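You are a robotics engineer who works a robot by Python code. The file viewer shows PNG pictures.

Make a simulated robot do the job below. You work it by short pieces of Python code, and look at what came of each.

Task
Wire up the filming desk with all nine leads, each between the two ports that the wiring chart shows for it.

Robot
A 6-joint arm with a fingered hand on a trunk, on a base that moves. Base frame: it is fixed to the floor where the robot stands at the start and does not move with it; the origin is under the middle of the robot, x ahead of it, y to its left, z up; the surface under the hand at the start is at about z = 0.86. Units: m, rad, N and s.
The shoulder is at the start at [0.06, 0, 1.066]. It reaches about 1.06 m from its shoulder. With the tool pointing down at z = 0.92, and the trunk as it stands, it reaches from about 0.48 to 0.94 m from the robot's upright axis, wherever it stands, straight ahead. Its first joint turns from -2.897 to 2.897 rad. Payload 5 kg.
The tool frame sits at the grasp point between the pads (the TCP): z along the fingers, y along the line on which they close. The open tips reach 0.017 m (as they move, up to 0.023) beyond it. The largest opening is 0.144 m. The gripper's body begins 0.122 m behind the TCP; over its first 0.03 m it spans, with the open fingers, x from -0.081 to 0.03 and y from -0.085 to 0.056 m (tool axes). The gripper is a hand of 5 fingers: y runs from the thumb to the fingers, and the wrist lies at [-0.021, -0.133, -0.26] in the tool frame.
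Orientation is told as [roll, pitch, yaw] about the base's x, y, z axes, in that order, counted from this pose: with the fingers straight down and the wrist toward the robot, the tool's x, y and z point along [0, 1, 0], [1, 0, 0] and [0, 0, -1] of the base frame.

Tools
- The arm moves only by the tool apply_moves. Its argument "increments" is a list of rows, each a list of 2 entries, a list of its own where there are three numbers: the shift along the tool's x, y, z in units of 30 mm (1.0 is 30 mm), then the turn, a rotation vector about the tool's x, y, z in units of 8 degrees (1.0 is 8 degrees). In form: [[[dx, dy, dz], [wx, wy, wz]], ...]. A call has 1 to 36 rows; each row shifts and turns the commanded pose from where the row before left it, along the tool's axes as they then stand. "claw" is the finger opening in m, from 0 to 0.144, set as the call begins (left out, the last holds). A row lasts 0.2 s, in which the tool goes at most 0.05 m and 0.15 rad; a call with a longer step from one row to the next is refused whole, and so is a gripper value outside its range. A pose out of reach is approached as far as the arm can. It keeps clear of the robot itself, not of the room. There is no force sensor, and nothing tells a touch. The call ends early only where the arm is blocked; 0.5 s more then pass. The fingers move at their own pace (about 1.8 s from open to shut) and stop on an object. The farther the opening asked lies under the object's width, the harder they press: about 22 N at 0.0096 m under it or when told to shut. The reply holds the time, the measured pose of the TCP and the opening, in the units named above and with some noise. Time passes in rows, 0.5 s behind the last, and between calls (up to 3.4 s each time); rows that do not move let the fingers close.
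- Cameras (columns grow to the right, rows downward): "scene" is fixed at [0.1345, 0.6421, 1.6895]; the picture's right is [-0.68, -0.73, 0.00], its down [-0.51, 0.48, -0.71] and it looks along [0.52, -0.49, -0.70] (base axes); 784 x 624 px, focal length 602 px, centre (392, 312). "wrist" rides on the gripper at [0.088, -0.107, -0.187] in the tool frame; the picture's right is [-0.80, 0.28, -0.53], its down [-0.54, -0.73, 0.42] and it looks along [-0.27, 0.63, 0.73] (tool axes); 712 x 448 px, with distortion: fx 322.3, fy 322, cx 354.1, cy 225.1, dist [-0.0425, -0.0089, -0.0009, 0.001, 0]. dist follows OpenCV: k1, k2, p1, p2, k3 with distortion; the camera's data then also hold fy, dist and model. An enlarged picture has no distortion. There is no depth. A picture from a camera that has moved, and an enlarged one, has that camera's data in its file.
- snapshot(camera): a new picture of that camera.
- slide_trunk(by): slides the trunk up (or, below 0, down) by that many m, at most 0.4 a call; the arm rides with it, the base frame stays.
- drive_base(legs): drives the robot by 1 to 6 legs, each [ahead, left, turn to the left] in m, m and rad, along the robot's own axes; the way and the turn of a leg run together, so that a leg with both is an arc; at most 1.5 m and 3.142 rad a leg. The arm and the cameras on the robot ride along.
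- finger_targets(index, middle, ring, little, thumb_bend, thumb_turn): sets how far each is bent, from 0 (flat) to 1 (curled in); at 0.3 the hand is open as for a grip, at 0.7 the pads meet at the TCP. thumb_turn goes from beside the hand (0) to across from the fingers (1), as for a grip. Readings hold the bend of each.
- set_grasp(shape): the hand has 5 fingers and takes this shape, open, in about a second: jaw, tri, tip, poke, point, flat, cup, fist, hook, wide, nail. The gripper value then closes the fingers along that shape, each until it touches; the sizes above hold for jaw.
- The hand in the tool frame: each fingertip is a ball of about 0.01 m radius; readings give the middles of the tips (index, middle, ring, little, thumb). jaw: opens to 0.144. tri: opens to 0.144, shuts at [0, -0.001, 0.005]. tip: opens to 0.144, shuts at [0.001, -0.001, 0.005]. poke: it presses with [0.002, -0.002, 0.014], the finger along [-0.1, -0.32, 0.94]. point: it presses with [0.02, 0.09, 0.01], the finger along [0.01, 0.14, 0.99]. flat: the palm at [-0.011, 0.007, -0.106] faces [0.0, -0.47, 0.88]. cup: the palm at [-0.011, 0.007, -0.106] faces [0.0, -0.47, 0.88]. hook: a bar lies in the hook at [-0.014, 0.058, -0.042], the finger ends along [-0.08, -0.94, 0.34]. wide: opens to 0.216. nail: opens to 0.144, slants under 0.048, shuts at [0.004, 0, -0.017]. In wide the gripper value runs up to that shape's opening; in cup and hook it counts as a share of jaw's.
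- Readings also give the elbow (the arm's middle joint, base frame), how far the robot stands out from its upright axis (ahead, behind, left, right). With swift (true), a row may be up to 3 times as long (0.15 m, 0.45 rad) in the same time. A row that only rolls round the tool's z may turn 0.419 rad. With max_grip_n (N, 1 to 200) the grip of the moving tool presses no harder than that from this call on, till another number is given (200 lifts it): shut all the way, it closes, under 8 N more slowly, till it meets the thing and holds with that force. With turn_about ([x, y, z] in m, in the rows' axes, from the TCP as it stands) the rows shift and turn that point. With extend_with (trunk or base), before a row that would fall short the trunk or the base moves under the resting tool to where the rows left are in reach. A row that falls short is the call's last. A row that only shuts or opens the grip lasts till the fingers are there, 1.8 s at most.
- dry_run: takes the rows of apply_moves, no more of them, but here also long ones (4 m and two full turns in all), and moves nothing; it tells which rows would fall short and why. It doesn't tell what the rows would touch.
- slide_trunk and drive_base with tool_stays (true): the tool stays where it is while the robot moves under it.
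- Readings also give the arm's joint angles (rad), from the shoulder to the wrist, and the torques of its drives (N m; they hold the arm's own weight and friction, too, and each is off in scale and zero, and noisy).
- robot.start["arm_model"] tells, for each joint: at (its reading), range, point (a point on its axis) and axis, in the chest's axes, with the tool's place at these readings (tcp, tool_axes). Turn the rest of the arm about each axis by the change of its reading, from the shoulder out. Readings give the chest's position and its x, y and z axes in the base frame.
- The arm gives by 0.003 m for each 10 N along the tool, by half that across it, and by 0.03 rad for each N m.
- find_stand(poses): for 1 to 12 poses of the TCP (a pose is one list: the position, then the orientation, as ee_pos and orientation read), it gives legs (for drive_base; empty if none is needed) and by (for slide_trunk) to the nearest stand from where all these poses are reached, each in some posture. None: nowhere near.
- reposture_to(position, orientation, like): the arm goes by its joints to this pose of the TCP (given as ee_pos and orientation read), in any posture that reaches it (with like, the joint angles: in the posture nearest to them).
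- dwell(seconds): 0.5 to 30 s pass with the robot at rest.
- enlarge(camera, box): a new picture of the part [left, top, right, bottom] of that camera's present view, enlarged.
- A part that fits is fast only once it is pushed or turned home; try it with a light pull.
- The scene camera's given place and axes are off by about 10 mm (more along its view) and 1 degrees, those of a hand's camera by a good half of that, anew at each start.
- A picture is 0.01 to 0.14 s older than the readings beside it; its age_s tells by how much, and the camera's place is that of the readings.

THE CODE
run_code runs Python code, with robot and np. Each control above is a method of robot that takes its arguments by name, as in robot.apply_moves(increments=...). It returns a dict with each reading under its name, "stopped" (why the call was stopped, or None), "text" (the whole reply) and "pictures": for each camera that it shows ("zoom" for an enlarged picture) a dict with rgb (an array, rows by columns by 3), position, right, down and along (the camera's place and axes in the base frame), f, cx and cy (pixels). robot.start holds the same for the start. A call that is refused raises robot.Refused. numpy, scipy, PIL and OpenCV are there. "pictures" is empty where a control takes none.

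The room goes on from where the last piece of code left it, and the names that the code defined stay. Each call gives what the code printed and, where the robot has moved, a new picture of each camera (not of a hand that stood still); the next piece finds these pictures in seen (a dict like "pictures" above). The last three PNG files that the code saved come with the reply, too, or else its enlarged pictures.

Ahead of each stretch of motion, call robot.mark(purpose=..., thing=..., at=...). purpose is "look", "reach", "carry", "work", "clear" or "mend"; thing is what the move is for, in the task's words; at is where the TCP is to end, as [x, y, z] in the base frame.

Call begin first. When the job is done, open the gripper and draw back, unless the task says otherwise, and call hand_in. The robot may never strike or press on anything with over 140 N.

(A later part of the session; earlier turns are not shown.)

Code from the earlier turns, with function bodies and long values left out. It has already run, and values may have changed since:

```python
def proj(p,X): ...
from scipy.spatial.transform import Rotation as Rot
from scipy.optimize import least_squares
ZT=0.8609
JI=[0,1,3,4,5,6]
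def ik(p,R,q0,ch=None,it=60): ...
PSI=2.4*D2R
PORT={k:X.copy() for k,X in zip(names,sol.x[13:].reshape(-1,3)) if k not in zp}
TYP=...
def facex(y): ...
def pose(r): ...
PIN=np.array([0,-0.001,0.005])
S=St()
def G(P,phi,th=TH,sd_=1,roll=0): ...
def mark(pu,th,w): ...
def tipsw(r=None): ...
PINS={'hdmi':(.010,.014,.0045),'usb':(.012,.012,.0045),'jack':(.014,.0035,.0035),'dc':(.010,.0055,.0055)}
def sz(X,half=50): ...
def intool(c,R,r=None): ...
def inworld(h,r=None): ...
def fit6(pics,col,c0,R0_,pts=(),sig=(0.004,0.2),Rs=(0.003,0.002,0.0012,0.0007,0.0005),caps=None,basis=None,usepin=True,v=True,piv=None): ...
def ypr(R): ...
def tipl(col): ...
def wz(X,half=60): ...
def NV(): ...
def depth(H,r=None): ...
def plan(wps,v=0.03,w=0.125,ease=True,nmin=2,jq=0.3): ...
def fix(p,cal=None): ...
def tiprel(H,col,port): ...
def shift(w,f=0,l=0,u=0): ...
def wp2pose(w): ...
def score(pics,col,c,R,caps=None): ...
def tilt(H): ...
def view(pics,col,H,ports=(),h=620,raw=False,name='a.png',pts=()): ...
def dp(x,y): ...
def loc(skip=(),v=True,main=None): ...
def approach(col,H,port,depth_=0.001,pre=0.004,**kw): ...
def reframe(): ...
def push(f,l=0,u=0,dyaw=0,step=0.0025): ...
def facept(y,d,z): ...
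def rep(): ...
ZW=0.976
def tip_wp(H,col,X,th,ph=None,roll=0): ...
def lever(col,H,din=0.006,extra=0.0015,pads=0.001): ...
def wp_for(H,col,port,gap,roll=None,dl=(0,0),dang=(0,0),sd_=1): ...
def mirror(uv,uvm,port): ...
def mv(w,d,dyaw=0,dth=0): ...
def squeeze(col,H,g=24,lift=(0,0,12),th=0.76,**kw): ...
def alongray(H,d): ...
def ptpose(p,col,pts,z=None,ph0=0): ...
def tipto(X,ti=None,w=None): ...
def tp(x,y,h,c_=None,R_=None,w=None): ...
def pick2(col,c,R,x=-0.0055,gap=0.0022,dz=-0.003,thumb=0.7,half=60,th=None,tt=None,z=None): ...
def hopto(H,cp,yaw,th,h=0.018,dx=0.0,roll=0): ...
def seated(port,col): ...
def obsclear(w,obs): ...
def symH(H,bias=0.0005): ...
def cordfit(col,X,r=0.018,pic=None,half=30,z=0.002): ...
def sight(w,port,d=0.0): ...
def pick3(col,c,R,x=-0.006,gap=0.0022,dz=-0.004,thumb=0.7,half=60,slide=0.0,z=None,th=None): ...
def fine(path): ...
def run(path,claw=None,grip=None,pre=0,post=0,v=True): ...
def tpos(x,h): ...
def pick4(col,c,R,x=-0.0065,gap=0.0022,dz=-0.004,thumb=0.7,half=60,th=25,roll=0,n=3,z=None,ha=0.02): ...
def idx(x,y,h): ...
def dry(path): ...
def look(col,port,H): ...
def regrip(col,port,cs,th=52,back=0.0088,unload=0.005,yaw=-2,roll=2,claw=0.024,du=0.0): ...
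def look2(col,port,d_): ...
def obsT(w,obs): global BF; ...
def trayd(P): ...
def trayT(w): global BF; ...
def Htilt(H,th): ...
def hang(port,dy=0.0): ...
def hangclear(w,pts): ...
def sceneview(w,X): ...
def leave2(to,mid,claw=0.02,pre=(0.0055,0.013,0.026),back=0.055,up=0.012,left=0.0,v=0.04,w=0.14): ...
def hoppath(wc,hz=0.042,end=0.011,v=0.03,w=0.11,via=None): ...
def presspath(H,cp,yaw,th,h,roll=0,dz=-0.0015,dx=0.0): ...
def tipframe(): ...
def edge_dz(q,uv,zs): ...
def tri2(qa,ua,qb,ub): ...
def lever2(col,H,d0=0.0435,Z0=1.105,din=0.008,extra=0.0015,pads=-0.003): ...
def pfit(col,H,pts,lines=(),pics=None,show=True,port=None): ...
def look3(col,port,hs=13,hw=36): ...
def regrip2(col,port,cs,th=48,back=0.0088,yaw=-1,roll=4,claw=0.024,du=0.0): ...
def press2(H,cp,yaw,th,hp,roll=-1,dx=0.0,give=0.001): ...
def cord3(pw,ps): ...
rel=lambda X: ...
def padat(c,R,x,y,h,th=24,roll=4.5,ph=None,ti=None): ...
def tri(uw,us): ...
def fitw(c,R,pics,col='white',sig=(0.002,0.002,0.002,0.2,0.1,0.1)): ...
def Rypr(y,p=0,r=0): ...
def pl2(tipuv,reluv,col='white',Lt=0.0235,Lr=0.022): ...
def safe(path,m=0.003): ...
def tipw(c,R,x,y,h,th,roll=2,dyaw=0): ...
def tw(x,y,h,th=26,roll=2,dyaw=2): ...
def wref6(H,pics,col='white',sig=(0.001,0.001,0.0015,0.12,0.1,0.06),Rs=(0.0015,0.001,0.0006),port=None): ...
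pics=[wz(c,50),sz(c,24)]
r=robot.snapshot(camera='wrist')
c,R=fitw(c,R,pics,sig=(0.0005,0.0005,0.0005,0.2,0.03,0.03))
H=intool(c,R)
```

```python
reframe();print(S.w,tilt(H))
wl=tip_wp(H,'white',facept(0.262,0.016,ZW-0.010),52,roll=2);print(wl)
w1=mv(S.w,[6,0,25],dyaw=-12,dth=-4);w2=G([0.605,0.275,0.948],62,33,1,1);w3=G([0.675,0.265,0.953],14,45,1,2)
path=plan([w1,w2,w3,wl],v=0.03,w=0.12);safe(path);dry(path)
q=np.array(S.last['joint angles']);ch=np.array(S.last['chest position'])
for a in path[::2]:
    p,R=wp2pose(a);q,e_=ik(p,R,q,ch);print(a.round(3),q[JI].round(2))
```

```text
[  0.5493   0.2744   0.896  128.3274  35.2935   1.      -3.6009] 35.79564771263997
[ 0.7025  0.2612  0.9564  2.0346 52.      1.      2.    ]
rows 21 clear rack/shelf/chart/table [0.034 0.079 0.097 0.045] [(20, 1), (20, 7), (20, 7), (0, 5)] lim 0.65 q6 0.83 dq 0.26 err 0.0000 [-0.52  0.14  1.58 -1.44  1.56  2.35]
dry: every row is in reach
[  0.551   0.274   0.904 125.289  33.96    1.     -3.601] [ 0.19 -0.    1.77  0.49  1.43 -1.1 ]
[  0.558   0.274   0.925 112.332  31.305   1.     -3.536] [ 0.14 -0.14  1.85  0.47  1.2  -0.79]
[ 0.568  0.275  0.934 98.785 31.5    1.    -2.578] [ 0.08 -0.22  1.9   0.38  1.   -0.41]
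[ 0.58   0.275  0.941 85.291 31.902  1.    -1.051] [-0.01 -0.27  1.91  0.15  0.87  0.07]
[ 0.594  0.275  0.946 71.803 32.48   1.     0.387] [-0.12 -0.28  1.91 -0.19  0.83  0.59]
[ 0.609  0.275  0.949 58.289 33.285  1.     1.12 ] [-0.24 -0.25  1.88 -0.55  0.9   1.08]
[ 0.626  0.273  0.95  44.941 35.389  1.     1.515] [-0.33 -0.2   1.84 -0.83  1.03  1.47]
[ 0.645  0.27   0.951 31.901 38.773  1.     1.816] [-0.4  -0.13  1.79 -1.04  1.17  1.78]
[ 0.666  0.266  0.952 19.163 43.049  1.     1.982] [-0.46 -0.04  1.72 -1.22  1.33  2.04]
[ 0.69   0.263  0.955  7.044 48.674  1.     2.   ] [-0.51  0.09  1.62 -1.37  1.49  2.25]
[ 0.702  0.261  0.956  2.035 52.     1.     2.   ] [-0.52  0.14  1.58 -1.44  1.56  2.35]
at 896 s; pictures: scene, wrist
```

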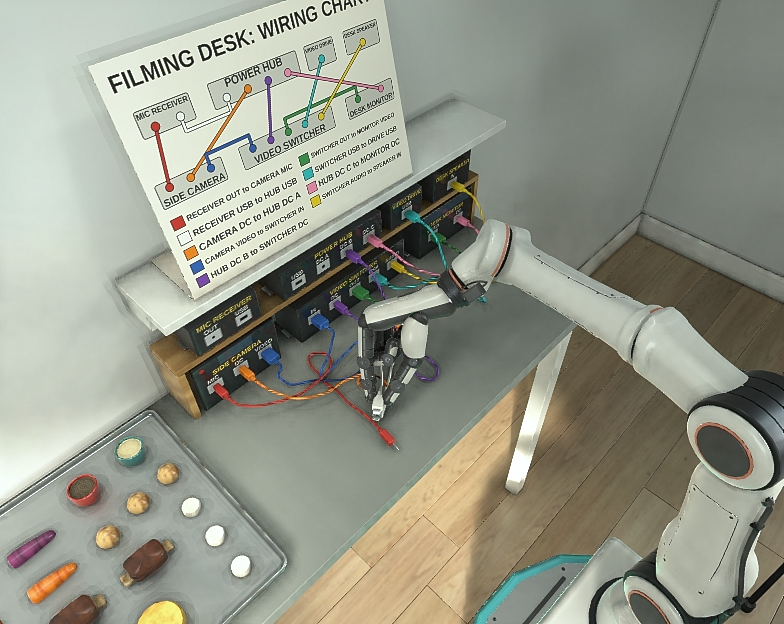

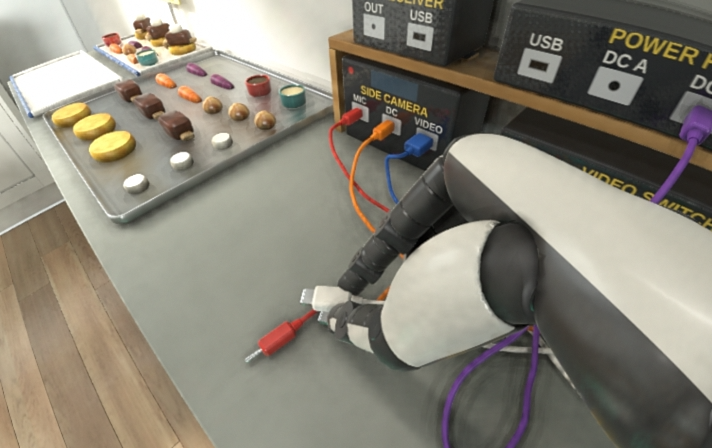

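```python
wl=tip_wp(H,'white',facept(0.262,0.016,ZW-0.010),56,roll=1);w3[4]=47
path=safe(plan([w1,w2,w3,wl],v=0.03,w=0.12));mark('carry','white lead',wl);r=run(path);print(r['stopped']);rep()
loc(v=True);c,R=inworld(H);pics=[wz(c,55),sz(c,26)];H=wref6(H,pics,sig=(0.001,0.001,0.001,0.1,0.12,0.1),Rs=(0.002,0.0015,0.001,0.0006))
```

```text
rows 22 clear rack/shelf/chart/table [0.034 0.087 0.106 0.045] [(21, 1), (21, 7), (21, 7), (0, 5)] lim 0.53 q6 0.83 dq 0.26 err 0.0000 [-0.54  0.13  1.64 -1.5   1.52  2.47]
t 900.7 err mm [-3.3  0.6  3.2] mrad [18. -8.  6.] w 0.0006 tq [-0.24, -19.55, 0.73, -17.9, -3.51, -0.84, -0.3]
None
900.7 [0.0035, 0.0094, 0.0065] [0.0003, -0.018, 0.0046] [0.68, 1.0, 1.0, 1.0, 0.67, 1.0] F [17.4 -7.9  9.2] h [95.8 98.1] dist 27.7 0.0006
loc d [ 1.6 -1.   0.8] [-0.  7.  2.] +- [0.4 0.3 0.4] {'hub_usb': 0.05, 'hub_a': 0.04, 'sw_dc': 0.06, 'sw_out': 0.03, 'hub_b': 0.01, 'hub_c': 0.01}
fit d [ 0.6  0.9 -0.5] [-1.8 -0.9 -0.4] +- [0.4 0.5 0.8] [4.3 3.8 1.9] n [57, 79, 38, 34] rms 0.13
[0.7105 0.2617 0.9618] h 100.5 [  2.  -21.2   1.5] tilt 34.9
tips in plug frame (mm) [[-9.7, -13.6, -0.0], [-8.3, 14.0, 1.1]]
at 901 s; pictures: scene, wrist, a.png
```

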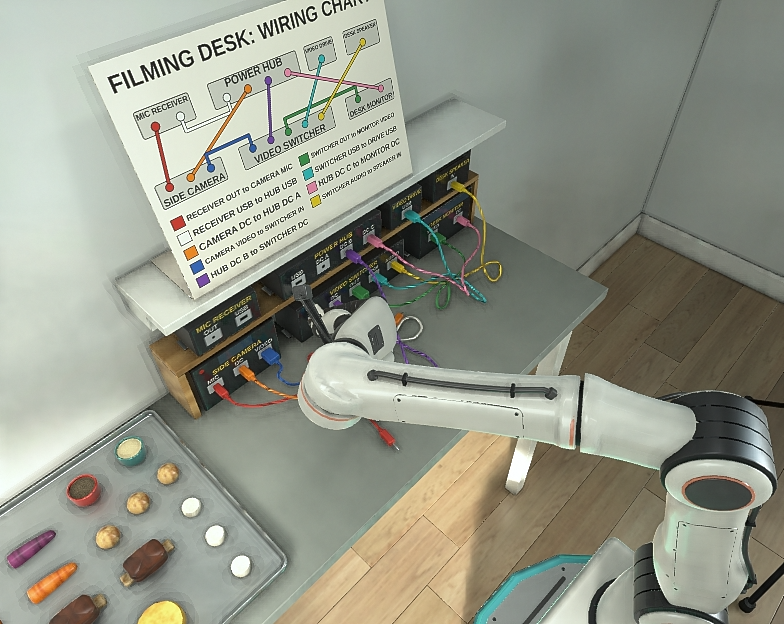

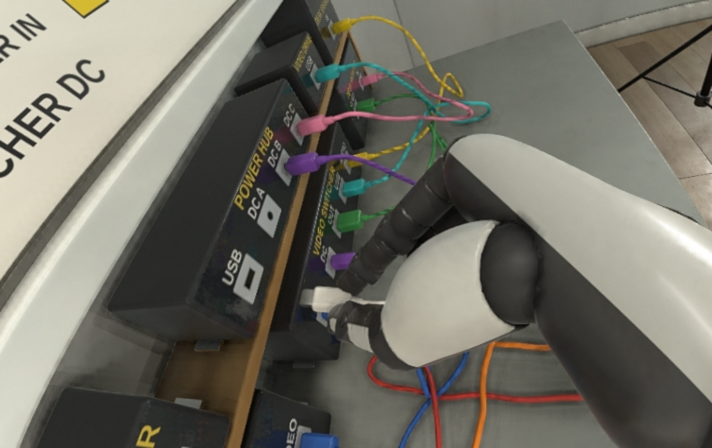

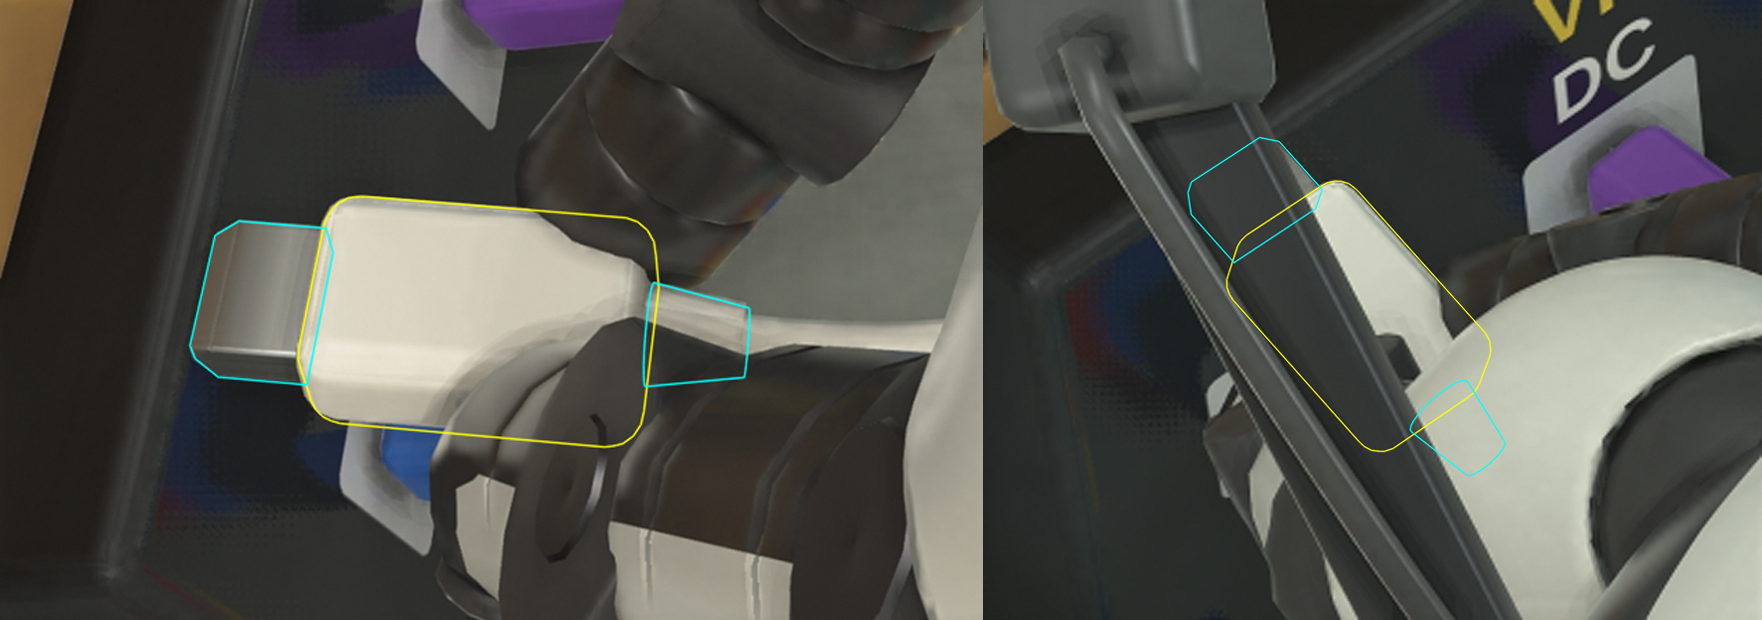

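```python
def leverpath(col,H,din=0.006,extra=0.0015,pads=0.001):
    c,R=inworld(H);t=c+R@tipl(col);P=pose(S.last);pn=P[0]+P[1]@PIN;L=np.linalg.norm(t-pn);reach=(t-pn)@NV();pl=PINS[TYP[col]][0]
    f=(facex(t[1])-t[0])*np.cos(PSI)+din;back=max(0,din+L-reach-(pl-0.004));up=ZW-PINS[TYP[col]][2]/2+pads+extra-pn[2]
    wa=shift(S.w,f);print('in %.1f back %.1f up %.1f'%(1000*f,1000*back,1000*up),'tip z',t[2])
    return [shift(S.w,f*0.45,0,-0.001),shift(S.w,f*0.85,0,-0.001),shift(wa,0,0,0.002)]+[shift(wa,(-back)*(1-(1-k)**2),0,up*k) for k in(0.35,0.6,0.82,0.95,1)]
path=safe(leverpath('white',H,pads=0.001));mark('work','white lead',path[-1]);S.h0=S.last;r=run(path,grip=12);rep()
loc(v=False);H=Htilt(H,52);c,R=inworld(H);pics=[wz(c,55),sz(c,26)];H=wref6(H,pics,sig=(0.001,0.001,0.002,0.1,0.15,0.1),Rs=(0.002,0.0015,0.001,0.0006))
```

```text
in 23.1 back 2.7 up 17.9 tip z 0.970265514964912
rows 8 clear rack/shelf/chart/table [0.011 0.06  0.079 0.065] [(2, 1), (7, 7), (7, 7), (0, 13)] lim 0.54 q6 1.51 dq 0.05 err 0.0000 [-0.52  0.18  1.53 -1.49  1.53  2.4 ]
t 902.7 err mm [-2.1 -0.3  2.2] mrad [16. -5.  7.] w 0.0 tq [-0.69, -21.49, 0.78, -18.66, -3.57, -1.09, -0.25]
902.7 [0.0021, 0.0088, 0.0072] [-0.001, -0.0175, 0.0053] [0.67, 1.0, 1.0, 1.0, 0.68, 1.0] F [-1.   1.2  1.7] h [111.3 113.4] dist 26.6 0.0
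fit d [ 0.5  1.4 -1.9] [-1.9 -5.4 -4.5] +- [0.7 0.6 1.2] [4.6 3.4 1.7] n [49, 38, 22, 37] rms 0.21
[0.7323 0.2638 0.9742] h 112.9 [-1.5 -9.7  0.6] tilt 46.5
tips in plug frame (mm) [[-9.7, -15.0, 1.0], [-10.3, 11.4, 3.0]]
at 903 s; pictures: scene, wrist, a.png
```

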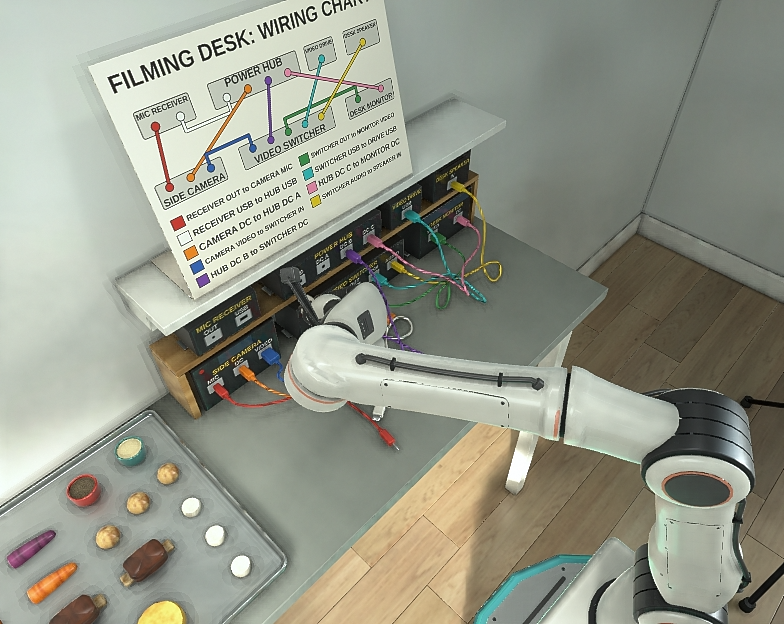

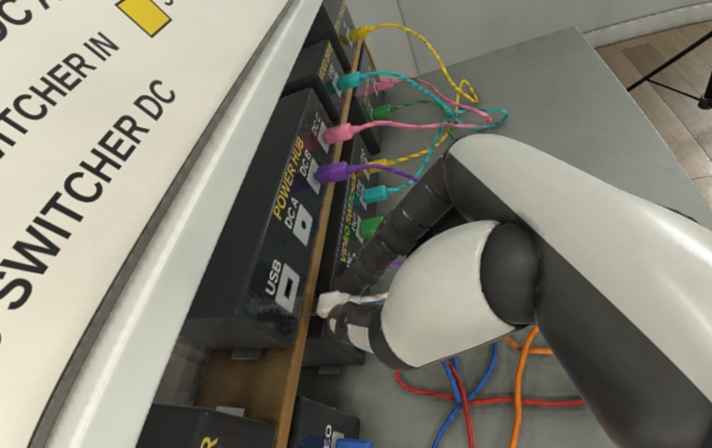

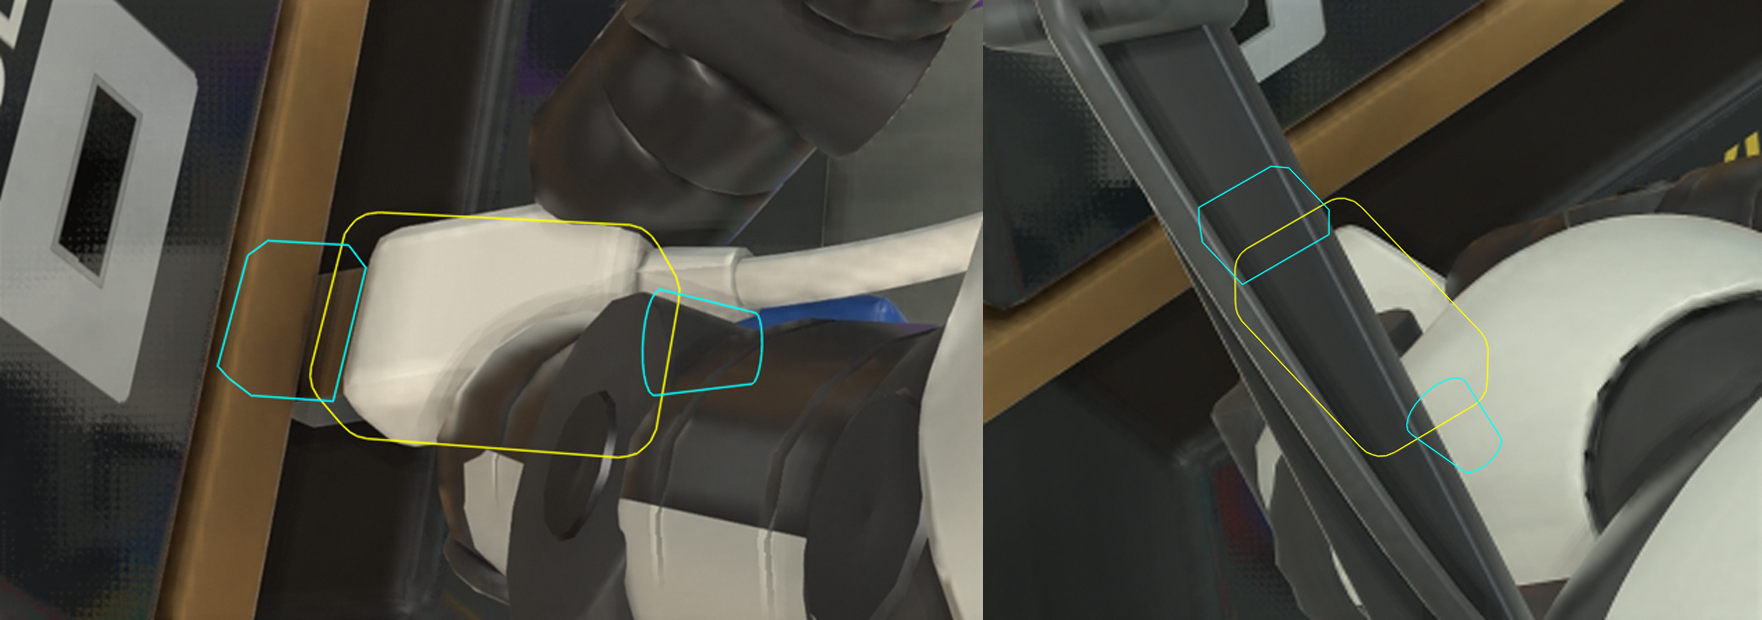

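```python
def wsearch(H,pics,col='white',pitches=(-10,0,10,20),yaws=(-8,0,8),dzs=(-0.002,0.002),rolls=(0,)):
    c0,Ra=inworld(H);pn=tipsw()[[0,4]].mean(0);pv=Ra.T@(pn-c0);pv[1]=0;out=[]
    for dp_ in pitches:
      for dy in yaws:
        for dz in dzs:
          for ro in rolls:
            R=Ra@Rypr(dy,dp_,ro);c=pn-R@(pv+np.array([0,0,dz]))
            try: c,R=fit6(pics,col,c,R,sig=(0.002,0.001,0.002,0.12,0.1,0.1),Rs=(0.002,0.0012,0.0006),v=False,piv=pv);out.append((score(pics,col,c,R),c,R))
            except Exception as ex: pass
    out.sort(key=lambda o:-o[0])
    for sc,c,R in out[:5]: h=intool(c,R);print('%.2f'%sc,ypr(R),'tilt %.1f'%tilt(h),end=' ');depth(h)
    H=intool(*out[0][1:]);view(pics,col,H);return H
H2=wsearch(H,pics[:1],pitches=(5,15,25),yaws=(0,8));view(pics,'white',H2)
```

```text
0.67 [-4.3 17.3 -3.7] tilt 73.6 tips in plug frame (mm) [[-8.0, -12.1, 0.7], [-10.9, 14.1, 3.7]]
0.67 [ 0.3  9.8 -2. ] tilt 66.1 tips in plug frame (mm) [[-10.2, -12.4, 0.3], [-10.7, 13.9, 3.3]]
0.66 [ 0.  12.7 -3.1] tilt 68.9 tips in plug frame (mm) [[-9.5, -13.1, -1.9], [-10.3, 13.2, 1.5]]
0.66 [-0.9 13.4 -1.5] tilt 69.7 tips in plug frame (mm) [[-9.6, -13.2, -1.6], [-10.9, 13.2, 1.0]]
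0.64 [ 1.7  8.4 -3.9] tilt 64.7 tips in plug frame (mm) [[-9.8, -12.2, -0.0], [-9.7, 14.0, 3.9]]
at 903 s; pictures: a.png
```

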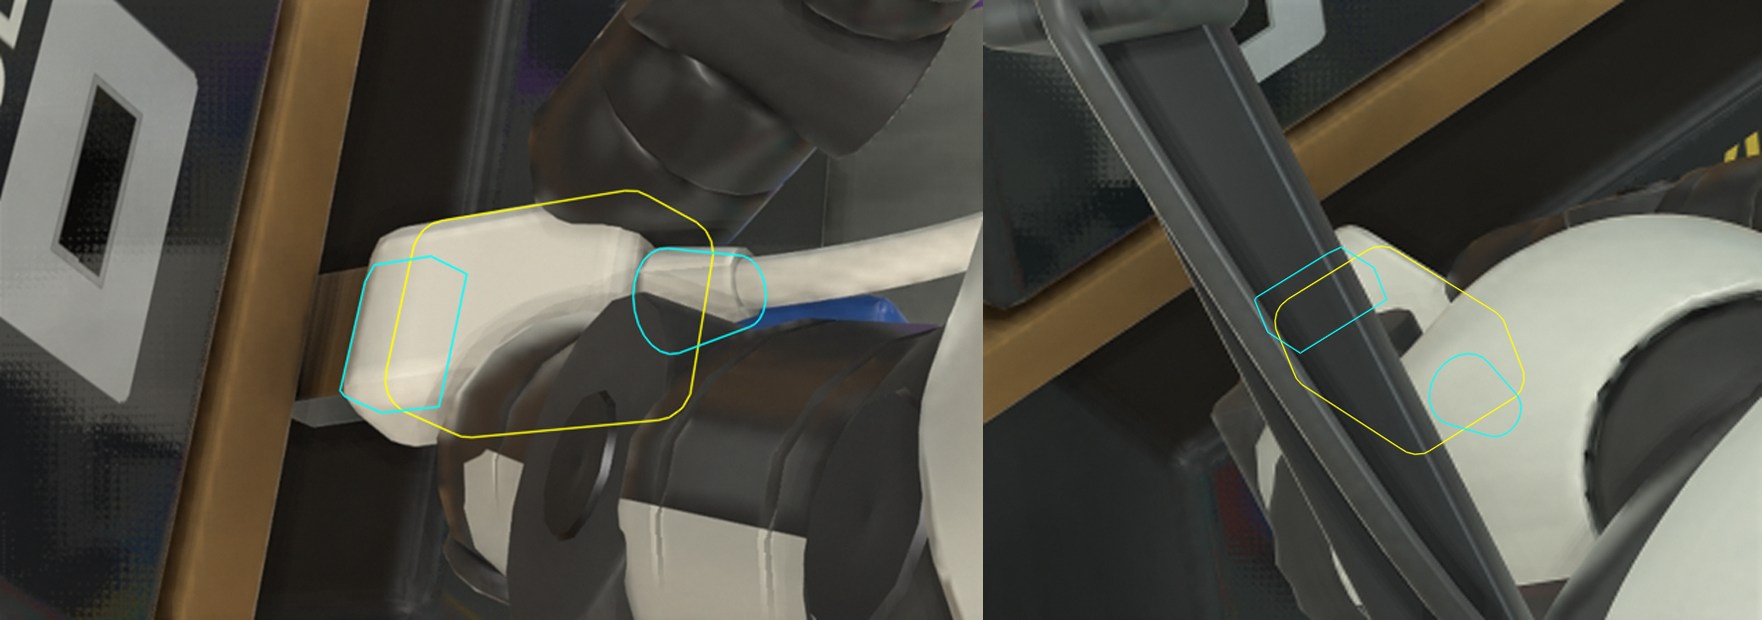

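```python
print(PINS['usb'])
def ptfit(H,pts,pics=None,sig=(0.004,0.3)):
    pics=pics or S.pics;c0,Ra=inworld(H);Pp=[(fix(pics[dp(*uv)[0]]),np.array(x)/1000,np.array(dp(*uv)[1])) for x,uv in pts]
    def ap(x): return c0+x[:3],Ra@Rot.from_rotvec(x[3:]).as_matrix()
    def res(x):
        c,R=ap(x);o=[]
        for q,a,uv in Pp: X=c+R@a;o+=list((proj(q,X)-uv)/q['f']*np.linalg.norm(X-q['position'])*1000/0.3)
        pn=(tipsw()[[0,4]].mean(0)-c)@R
        return np.r_[o,x[:3]/sig[0],x[3:]/np.array([0.1,sig[1],sig[1]]),pn[1]/0.0007]
    so=least_squares(res,np.zeros(6),x_scale=[1e-3]*3+[0.03]*3);c,R=ap(so.x);print('res',so.fun[:2*len(Pp)].round(1));return intool(c,R)
H2=ptfit(H,[((-22,0,0),(741,279)),((23.5,6,-2.25),(315,426)),((23.5,6,2.25),(293,404)),((13,-7.5,5.2),(1347,229)),((13,-7.5,5.2),(384,234))])
H2=wref6(H2,pics,sig=(0.0005,0.0005,0.0005,0.05,0.03,0.03),Rs=(0.001,0.0006))
```

```text
(0.0095, 0.012, 0.0045)
res [-0.   0.9  1.6  0.8 -2.1  2.1  3.2 -1.8 -0.6 -0.2]
fit d [0.2 0.2 0.1] [-0.8 -0.5 -0.2] +- [0.4 0.2 0.4] [2.3 1.2 0.9] n [40, 58, 27, 11] rms 0.12
[0.7313 0.262  0.9722] h 111.0 [ 0.6 11.  -2.7] tilt 67.3
tips in plug frame (mm) [[-9.3, -12.8, -1.2], [-9.8, 13.5, 2.1]]
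at 903 s; pictures: a.png
```

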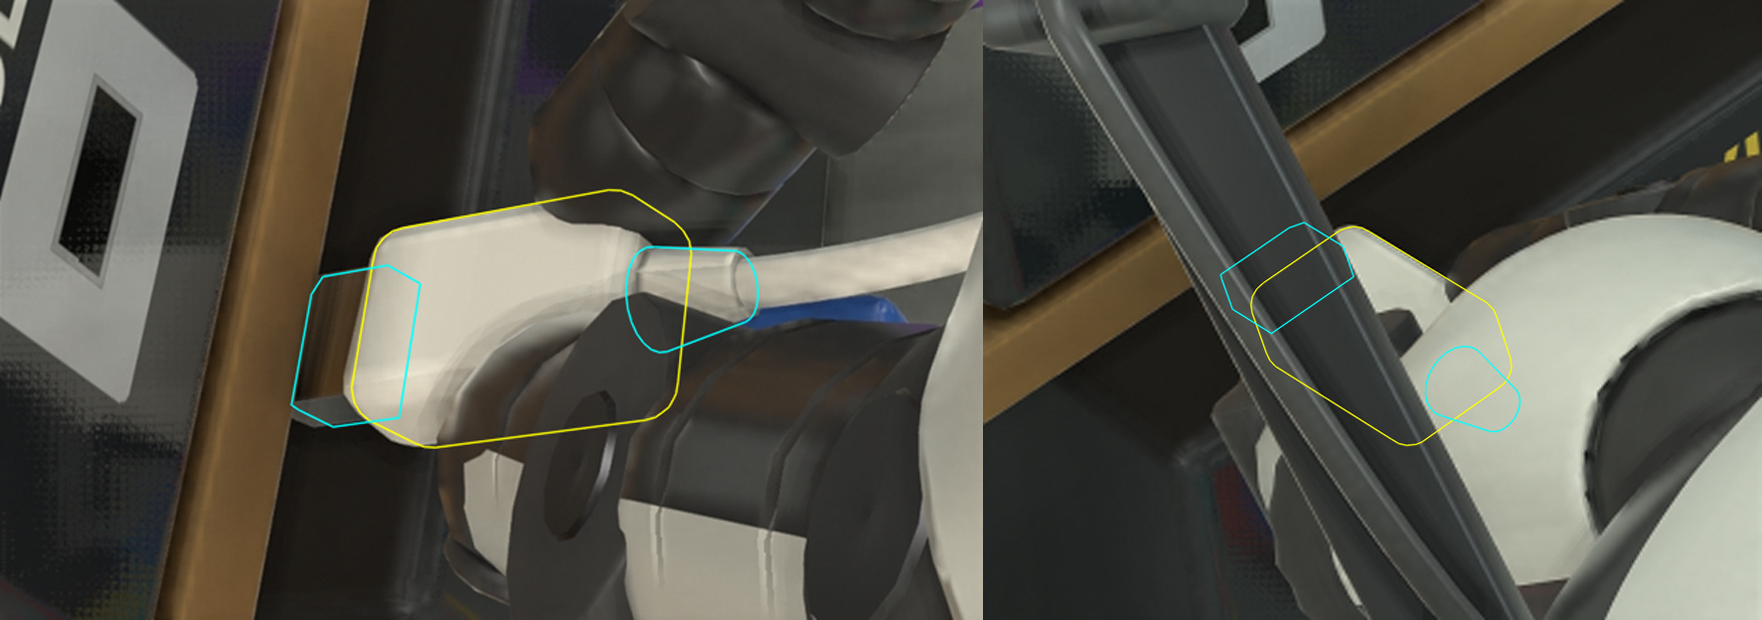

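```python
H=H2;reframe();Hs_=Htilt(H,62)
ws=wp_for(Hs_,'white','hub_usb',0.016);print(ws,sight(ws,'hub_usb'))
path=[shift(S.w,-0.003,0,-0.002),shift(S.w,-0.012,0,-0.002)];w0=S.w.copy();S.w=path[-1]
try: path+=plan([shift(w0,-0.022,0,0.008),ws],v=0.02)
finally: S.w=w0
safe(path);mark('carry','white lead',ws);r=run(path,grip=20);rep()
loc(main='hub_usb');c,R=inworld(H);pics=[wz(c+0.008*NV(),55),sz(c+0.008*NV(),26)];H=wsearch(Hs_,pics[:1],pitches=(-8,0,8),yaws=(0,),dzs=(0,));view(pics,'white',H,['hub_usb']);print(*tiprel(H,'white','hub_usb'))
```

```text
[ 0.7004  0.2637  1.0086  3.4526 62.1306  1.      7.2483] (0.039, array([-0.169,  0.081,  0.187]))
rows 6 clear rack/shelf/chart/table [0.016 0.06  0.079 0.082] [(0, 1), (5, 5), (5, 6), (0, 13)] lim 0.50 q6 1.44 dq 0.07 err 0.0000 [-0.53  0.04  1.64 -1.48  1.44  2.51]
t 904.4 err mm [-2.2 -0.3  1.3] mrad [20. -3.  1.] w 0.0 tq [-0.41, -18.33, 0.52, -17.61, -3.16, -1.33, -0.39]
904.4 [0.0021, 0.0088, 0.0072] [-0.0005, -0.017, 0.0048] [0.68, 1.0, 1.0, 1.0, 0.68, 1.0] F [ 2.7  1.2 -1.6] h [146.8 151.2] dist 26.0 0.0
loc d [ 0.4 -0.1  0.9] [-0. -1. -1.] +- [0.8 0.2 0.9] {'hub_usb': 0.0, 'hub_a': 0.01, 'hub_b': 0.02, 'hub_c': 0.01}
0.76 [ 2.3 -3.6  3. ] tilt 58.6 tips in plug frame (mm) [[-9.9, -12.8, -1.2], [-10.5, 13.0, 1.9]]
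0.76 [ 3.3 -6.7  4.5] tilt 55.7 tips in plug frame (mm) [[-9.4, -12.8, -0.5], [-9.3, 13.2, 1.9]]
0.56 [-2.2  9.9 -0.8] tilt 71.4 tips in plug frame (mm) [[-7.0, -12.2, -1.6], [-10.6, 13.3, 2.6]]
[-17.39  -0.37   4.83] [ 2.3 -3.6  3. ]
at 905 s; pictures: scene, wrist, a.png
```

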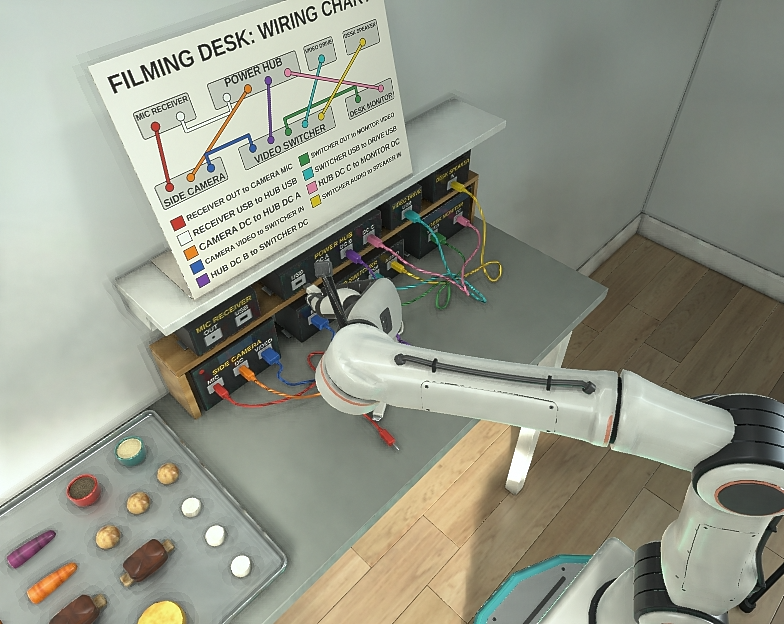

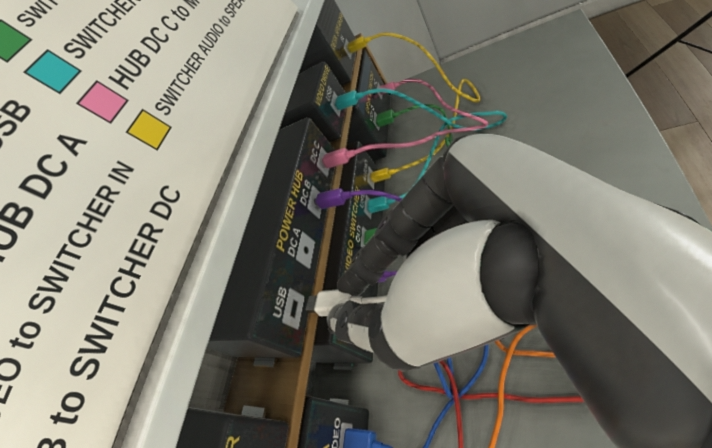

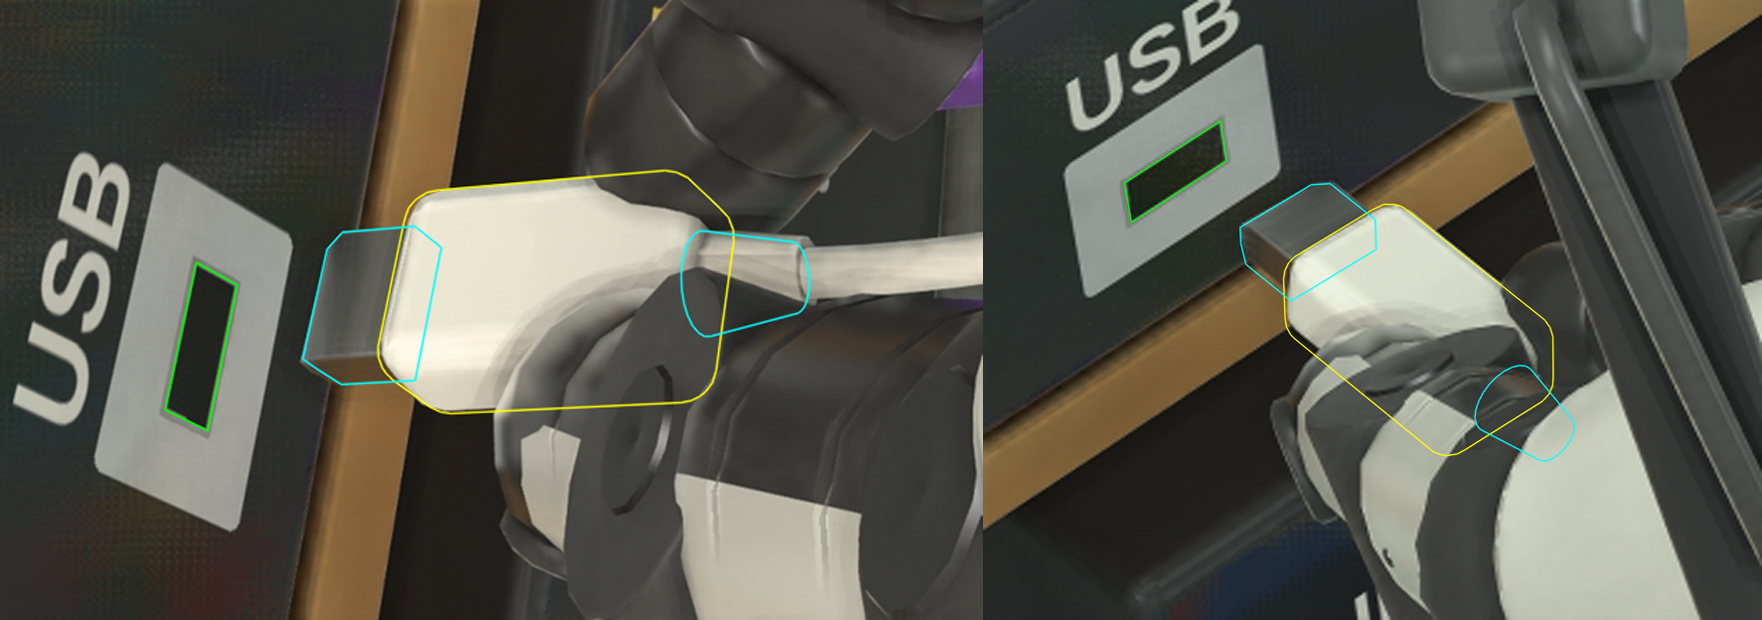

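```python
pics=[wz(c+0.010*NV(),44),sz(c+0.010*NV(),20)]
H=wref6(H,pics,sig=(0.001,0.0007,0.0015,0.08,0.08,0.06),Rs=(0.001,0.0006,0.0004),port='hub_usb')
```

```text
fit d [-0.5  0.1  0.3] [ 0.9 -1.4  0.4] +- [0.6 0.4 0.7] [2.6 1.8 1.2] n [46, 64, 44, 64] rms 0.1
[0.708  0.2634 1.0117] h 150.4 [ 2.5 -5.1  3.9] tilt 57.3
tips in plug frame (mm) [[-9.5, -12.9, -1.0], [-9.8, 13.0, 1.7]]
tip [-17.97  -0.2    5.64] [ 2.5 -5.1  3.9]
at 905 s; pictures: a.png
```

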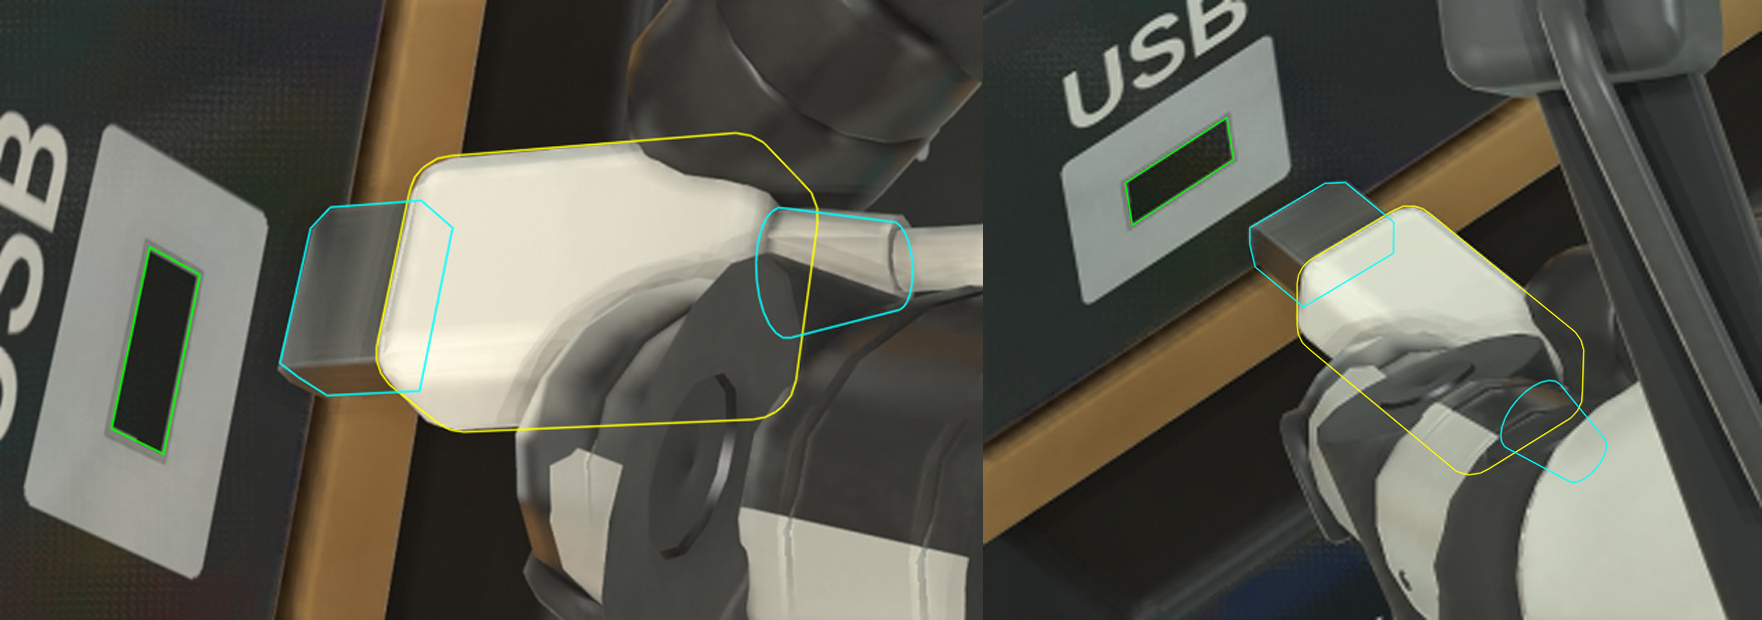

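```python
mark('carry','white lead',wp_for(H,'white','hub_usb',-0.0095));r=approach('white',H,'hub_usb',-0.0015);h1=S.last
loc(main='hub_usb');X=PORT['hub_usb']-0.010*NV();pics=[wz(X,40),sz(X,19)]
H=wref6(H,pics,sig=(0.0007,0.0005,0.001,0.05,0.05,0.04),Rs=(0.001,0.0006,0.0004),port='hub_usb')
```

```text
rows 4 clear rack/shelf/chart/table [0.02  0.045 0.066 0.115] [(3, 1), (3, 6), (3, 6), (0, 13)] lim 0.61 q6 1.51 dq 0.12 err 0.0000 [-0.52  0.13  1.51 -1.49  1.53  2.34]
t 905.7 err mm [-3.3  0.8  1.8] mrad [14. -4. 10.] w 0.0 tq [-0.79, -20.27, 0.87, -18.34, -3.52, -1.21, -0.29]
loc d [ 1.  -2.   1.1] [ 2. -0. -3.] +- [0.8 0.3 1. ] {'hub_usb': 0.01, 'hub_a': 0.04, 'hub_b': 0.02, 'hub_c': 0.01}
fit d [-0.   0.1 -0. ] [ 0.6 -0.7  0.2] +- [0.5 0.3 0.6] [2.2 1.6 1. ] n [46, 62, 7, 50] rms 0.09
[0.7239 0.2637 1.0087] h 147.5 [ 3.  -0.8  0.4] tilt 56.6
tips in plug frame (mm) [[-9.6, -12.9, -0.7], [-9.7, 13.0, 1.7]]
tip [-2.01 -0.37  0.93] [ 3.  -0.8  0.4]
at 906 s; pictures: scene, wrist, a.png
```

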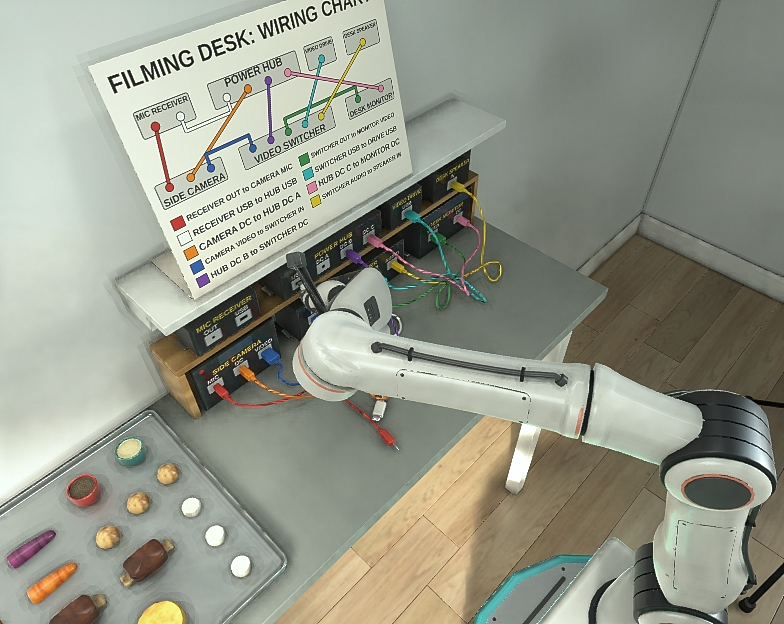

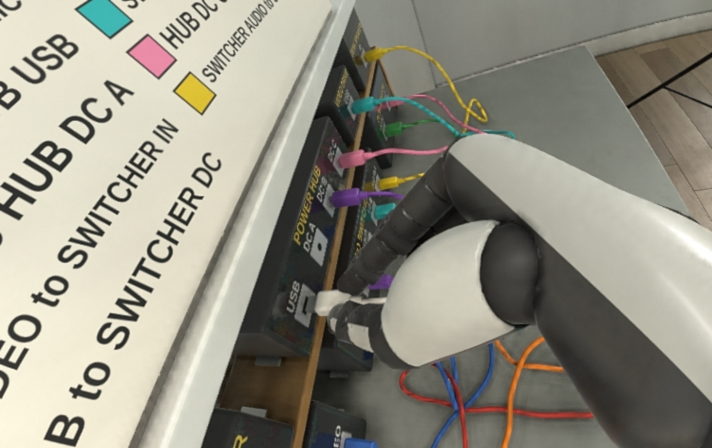

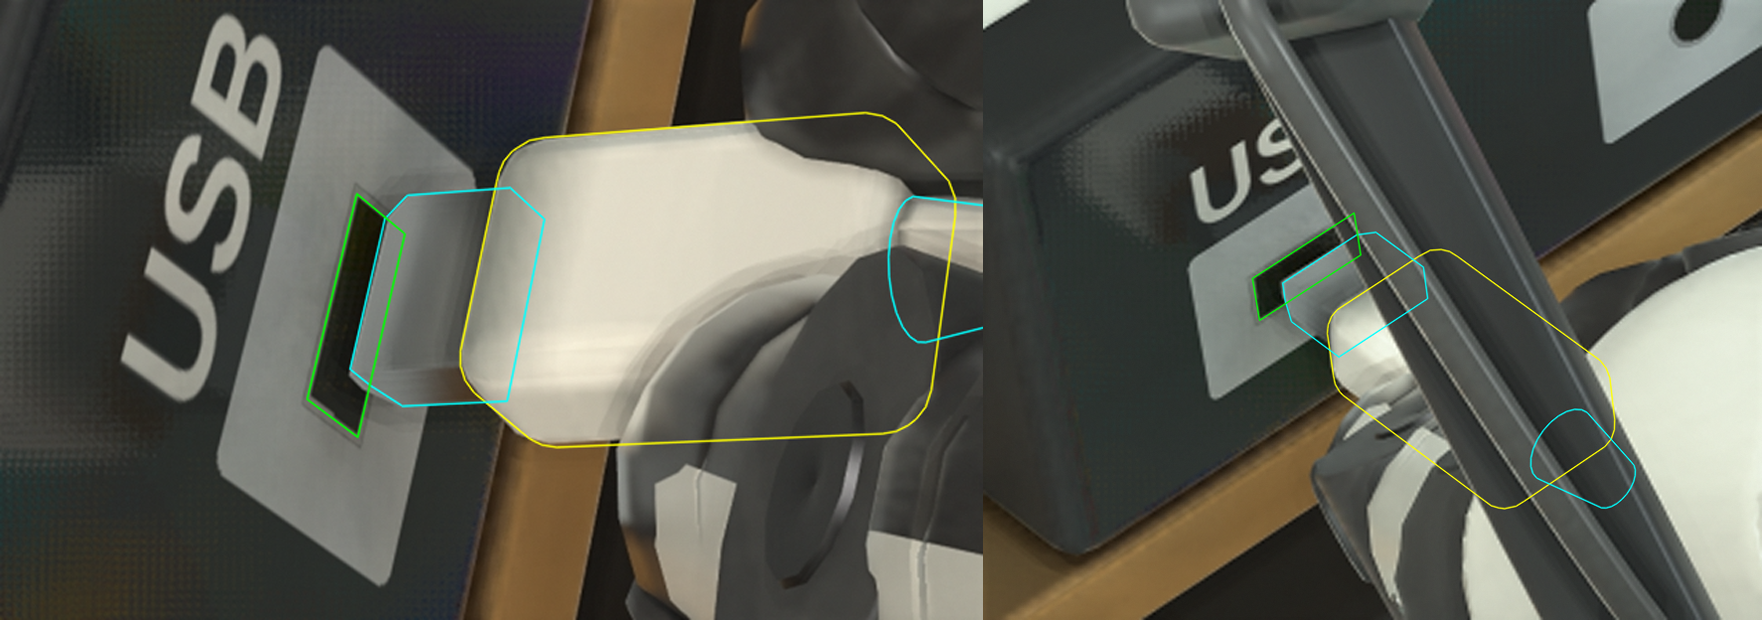

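```python
mark('work','white lead',shift(S.w,0.0115));run([shift(S.w,0.0005,0.0003,-0.0008)],grip=30,v=False);push(0.0075);Hs=look('white','hub_usb',H)
```

```text
t 907.5 err mm [-6.3  1.3  3.6] mrad [17. -2. 10.] w 0.0 tq [-0.77, -18.7, 1.1, -19.17, -3.54, -2.45, -0.3]
force F,L,U [ 6.5  1.6 -0.8] [ 0.5 -0.3  0.2 -0.4  0.1 -0.  -0. ]
in by 2.7 of 9.5 L,U [ 0.37 -0.07] yaw -0.4 pitch -0.9 roll -0.0 score 0.52 lag [-5.2 -0.4  4.2]
tips in plug frame (mm) [[-10.2, -13.0, 1.9], [-10.1, 12.3, 1.1]]
at 908 s; pictures: scene, wrist, a.png
```

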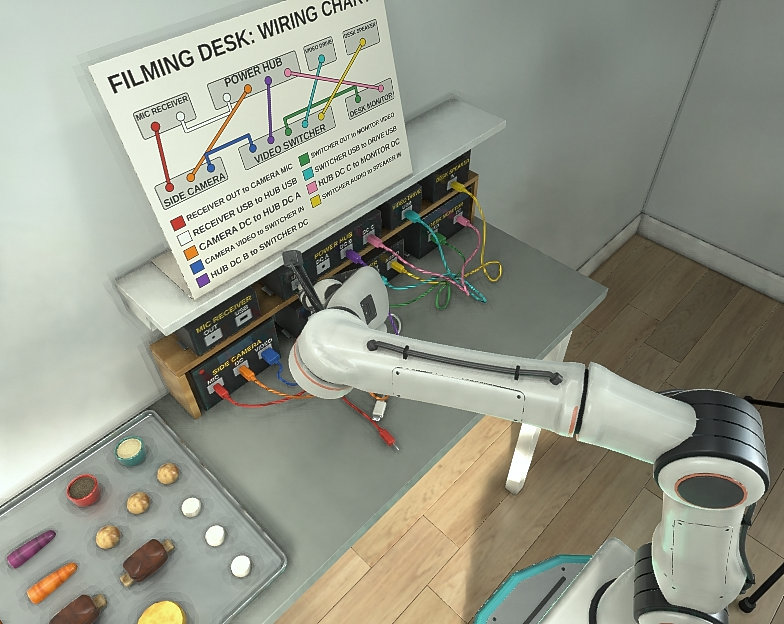

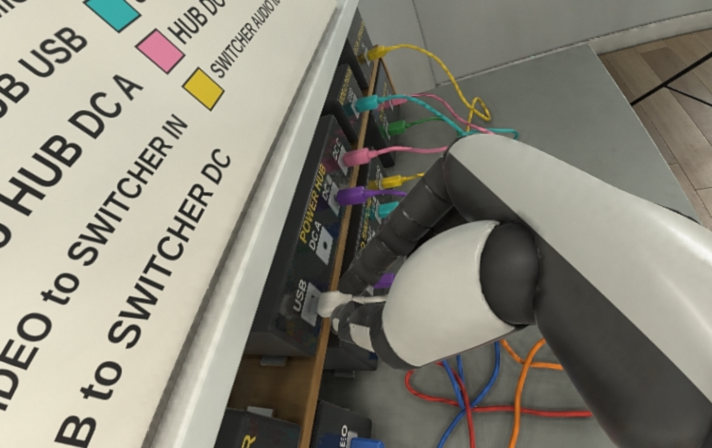

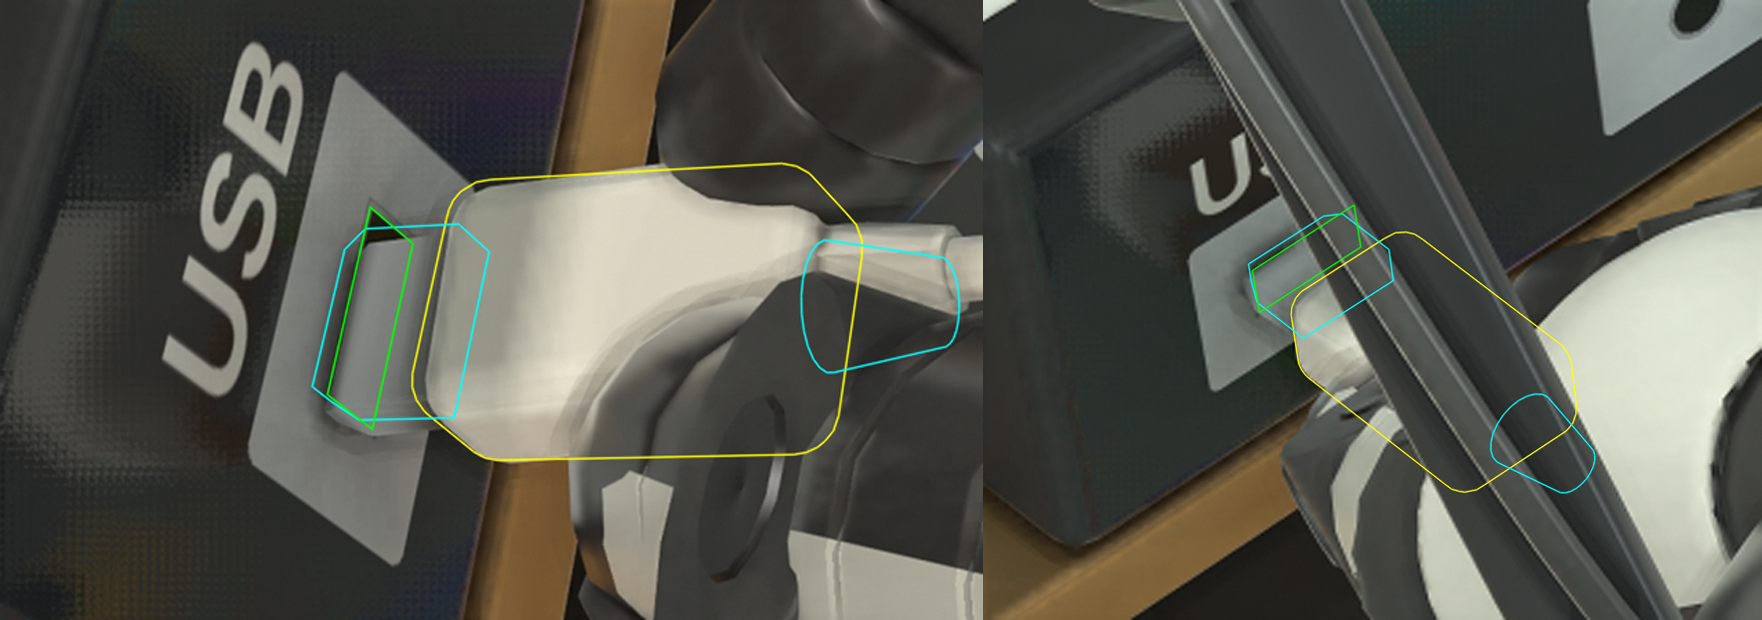

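```python
X=PORT['hub_usb']-0.004*NV();pics=[wz(X,26),sz(X,13)];view(pics,'white',Hs,raw=True,name='b.png')
pics=[wz(PORT['hub_usb']-0.012*NV(),42),sz(PORT['hub_usb']-0.012*NV(),19)]
H3=wsearch(H,pics[:1],pitches=(0,5,10),yaws=(0,3),dzs=(0,));print(*tiprel(H3,'white','hub_usb'));view(pics,'white',H3,['hub_usb'])
```

```text
0.80 [4.9 0.7 1.2] tilt 58.0 tips in plug frame (mm) [[-10.3, -12.4, 1.4], [-8.9, 12.8, 0.0]]
0.77 [ 3.1  4.8 -0.2] tilt 62.0 tips in plug frame (mm) [[-10.6, -12.6, 0.7], [-9.9, 12.7, -0.1]]
0.77 [ 3.5  4.6 -0.1] tilt 61.9 tips in plug frame (mm) [[-10.6, -12.5, 0.6], [-9.7, 12.8, -0.1]]
0.72 [ 4.7  0.5 -1.9] tilt 57.8 tips in plug frame (mm) [[-10.7, -12.5, 0.7], [-9.4, 12.7, 0.7]]
0.71 [ 2.   7.3 -2.3] tilt 64.4 tips in plug frame (mm) [[-10.9, -12.7, -0.1], [-10.6, 12.6, 0.1]]
[ 2.08  1.53 -0.21] [4.9 0.7 1.2]
at 908 s; pictures: b.png, a.png
```

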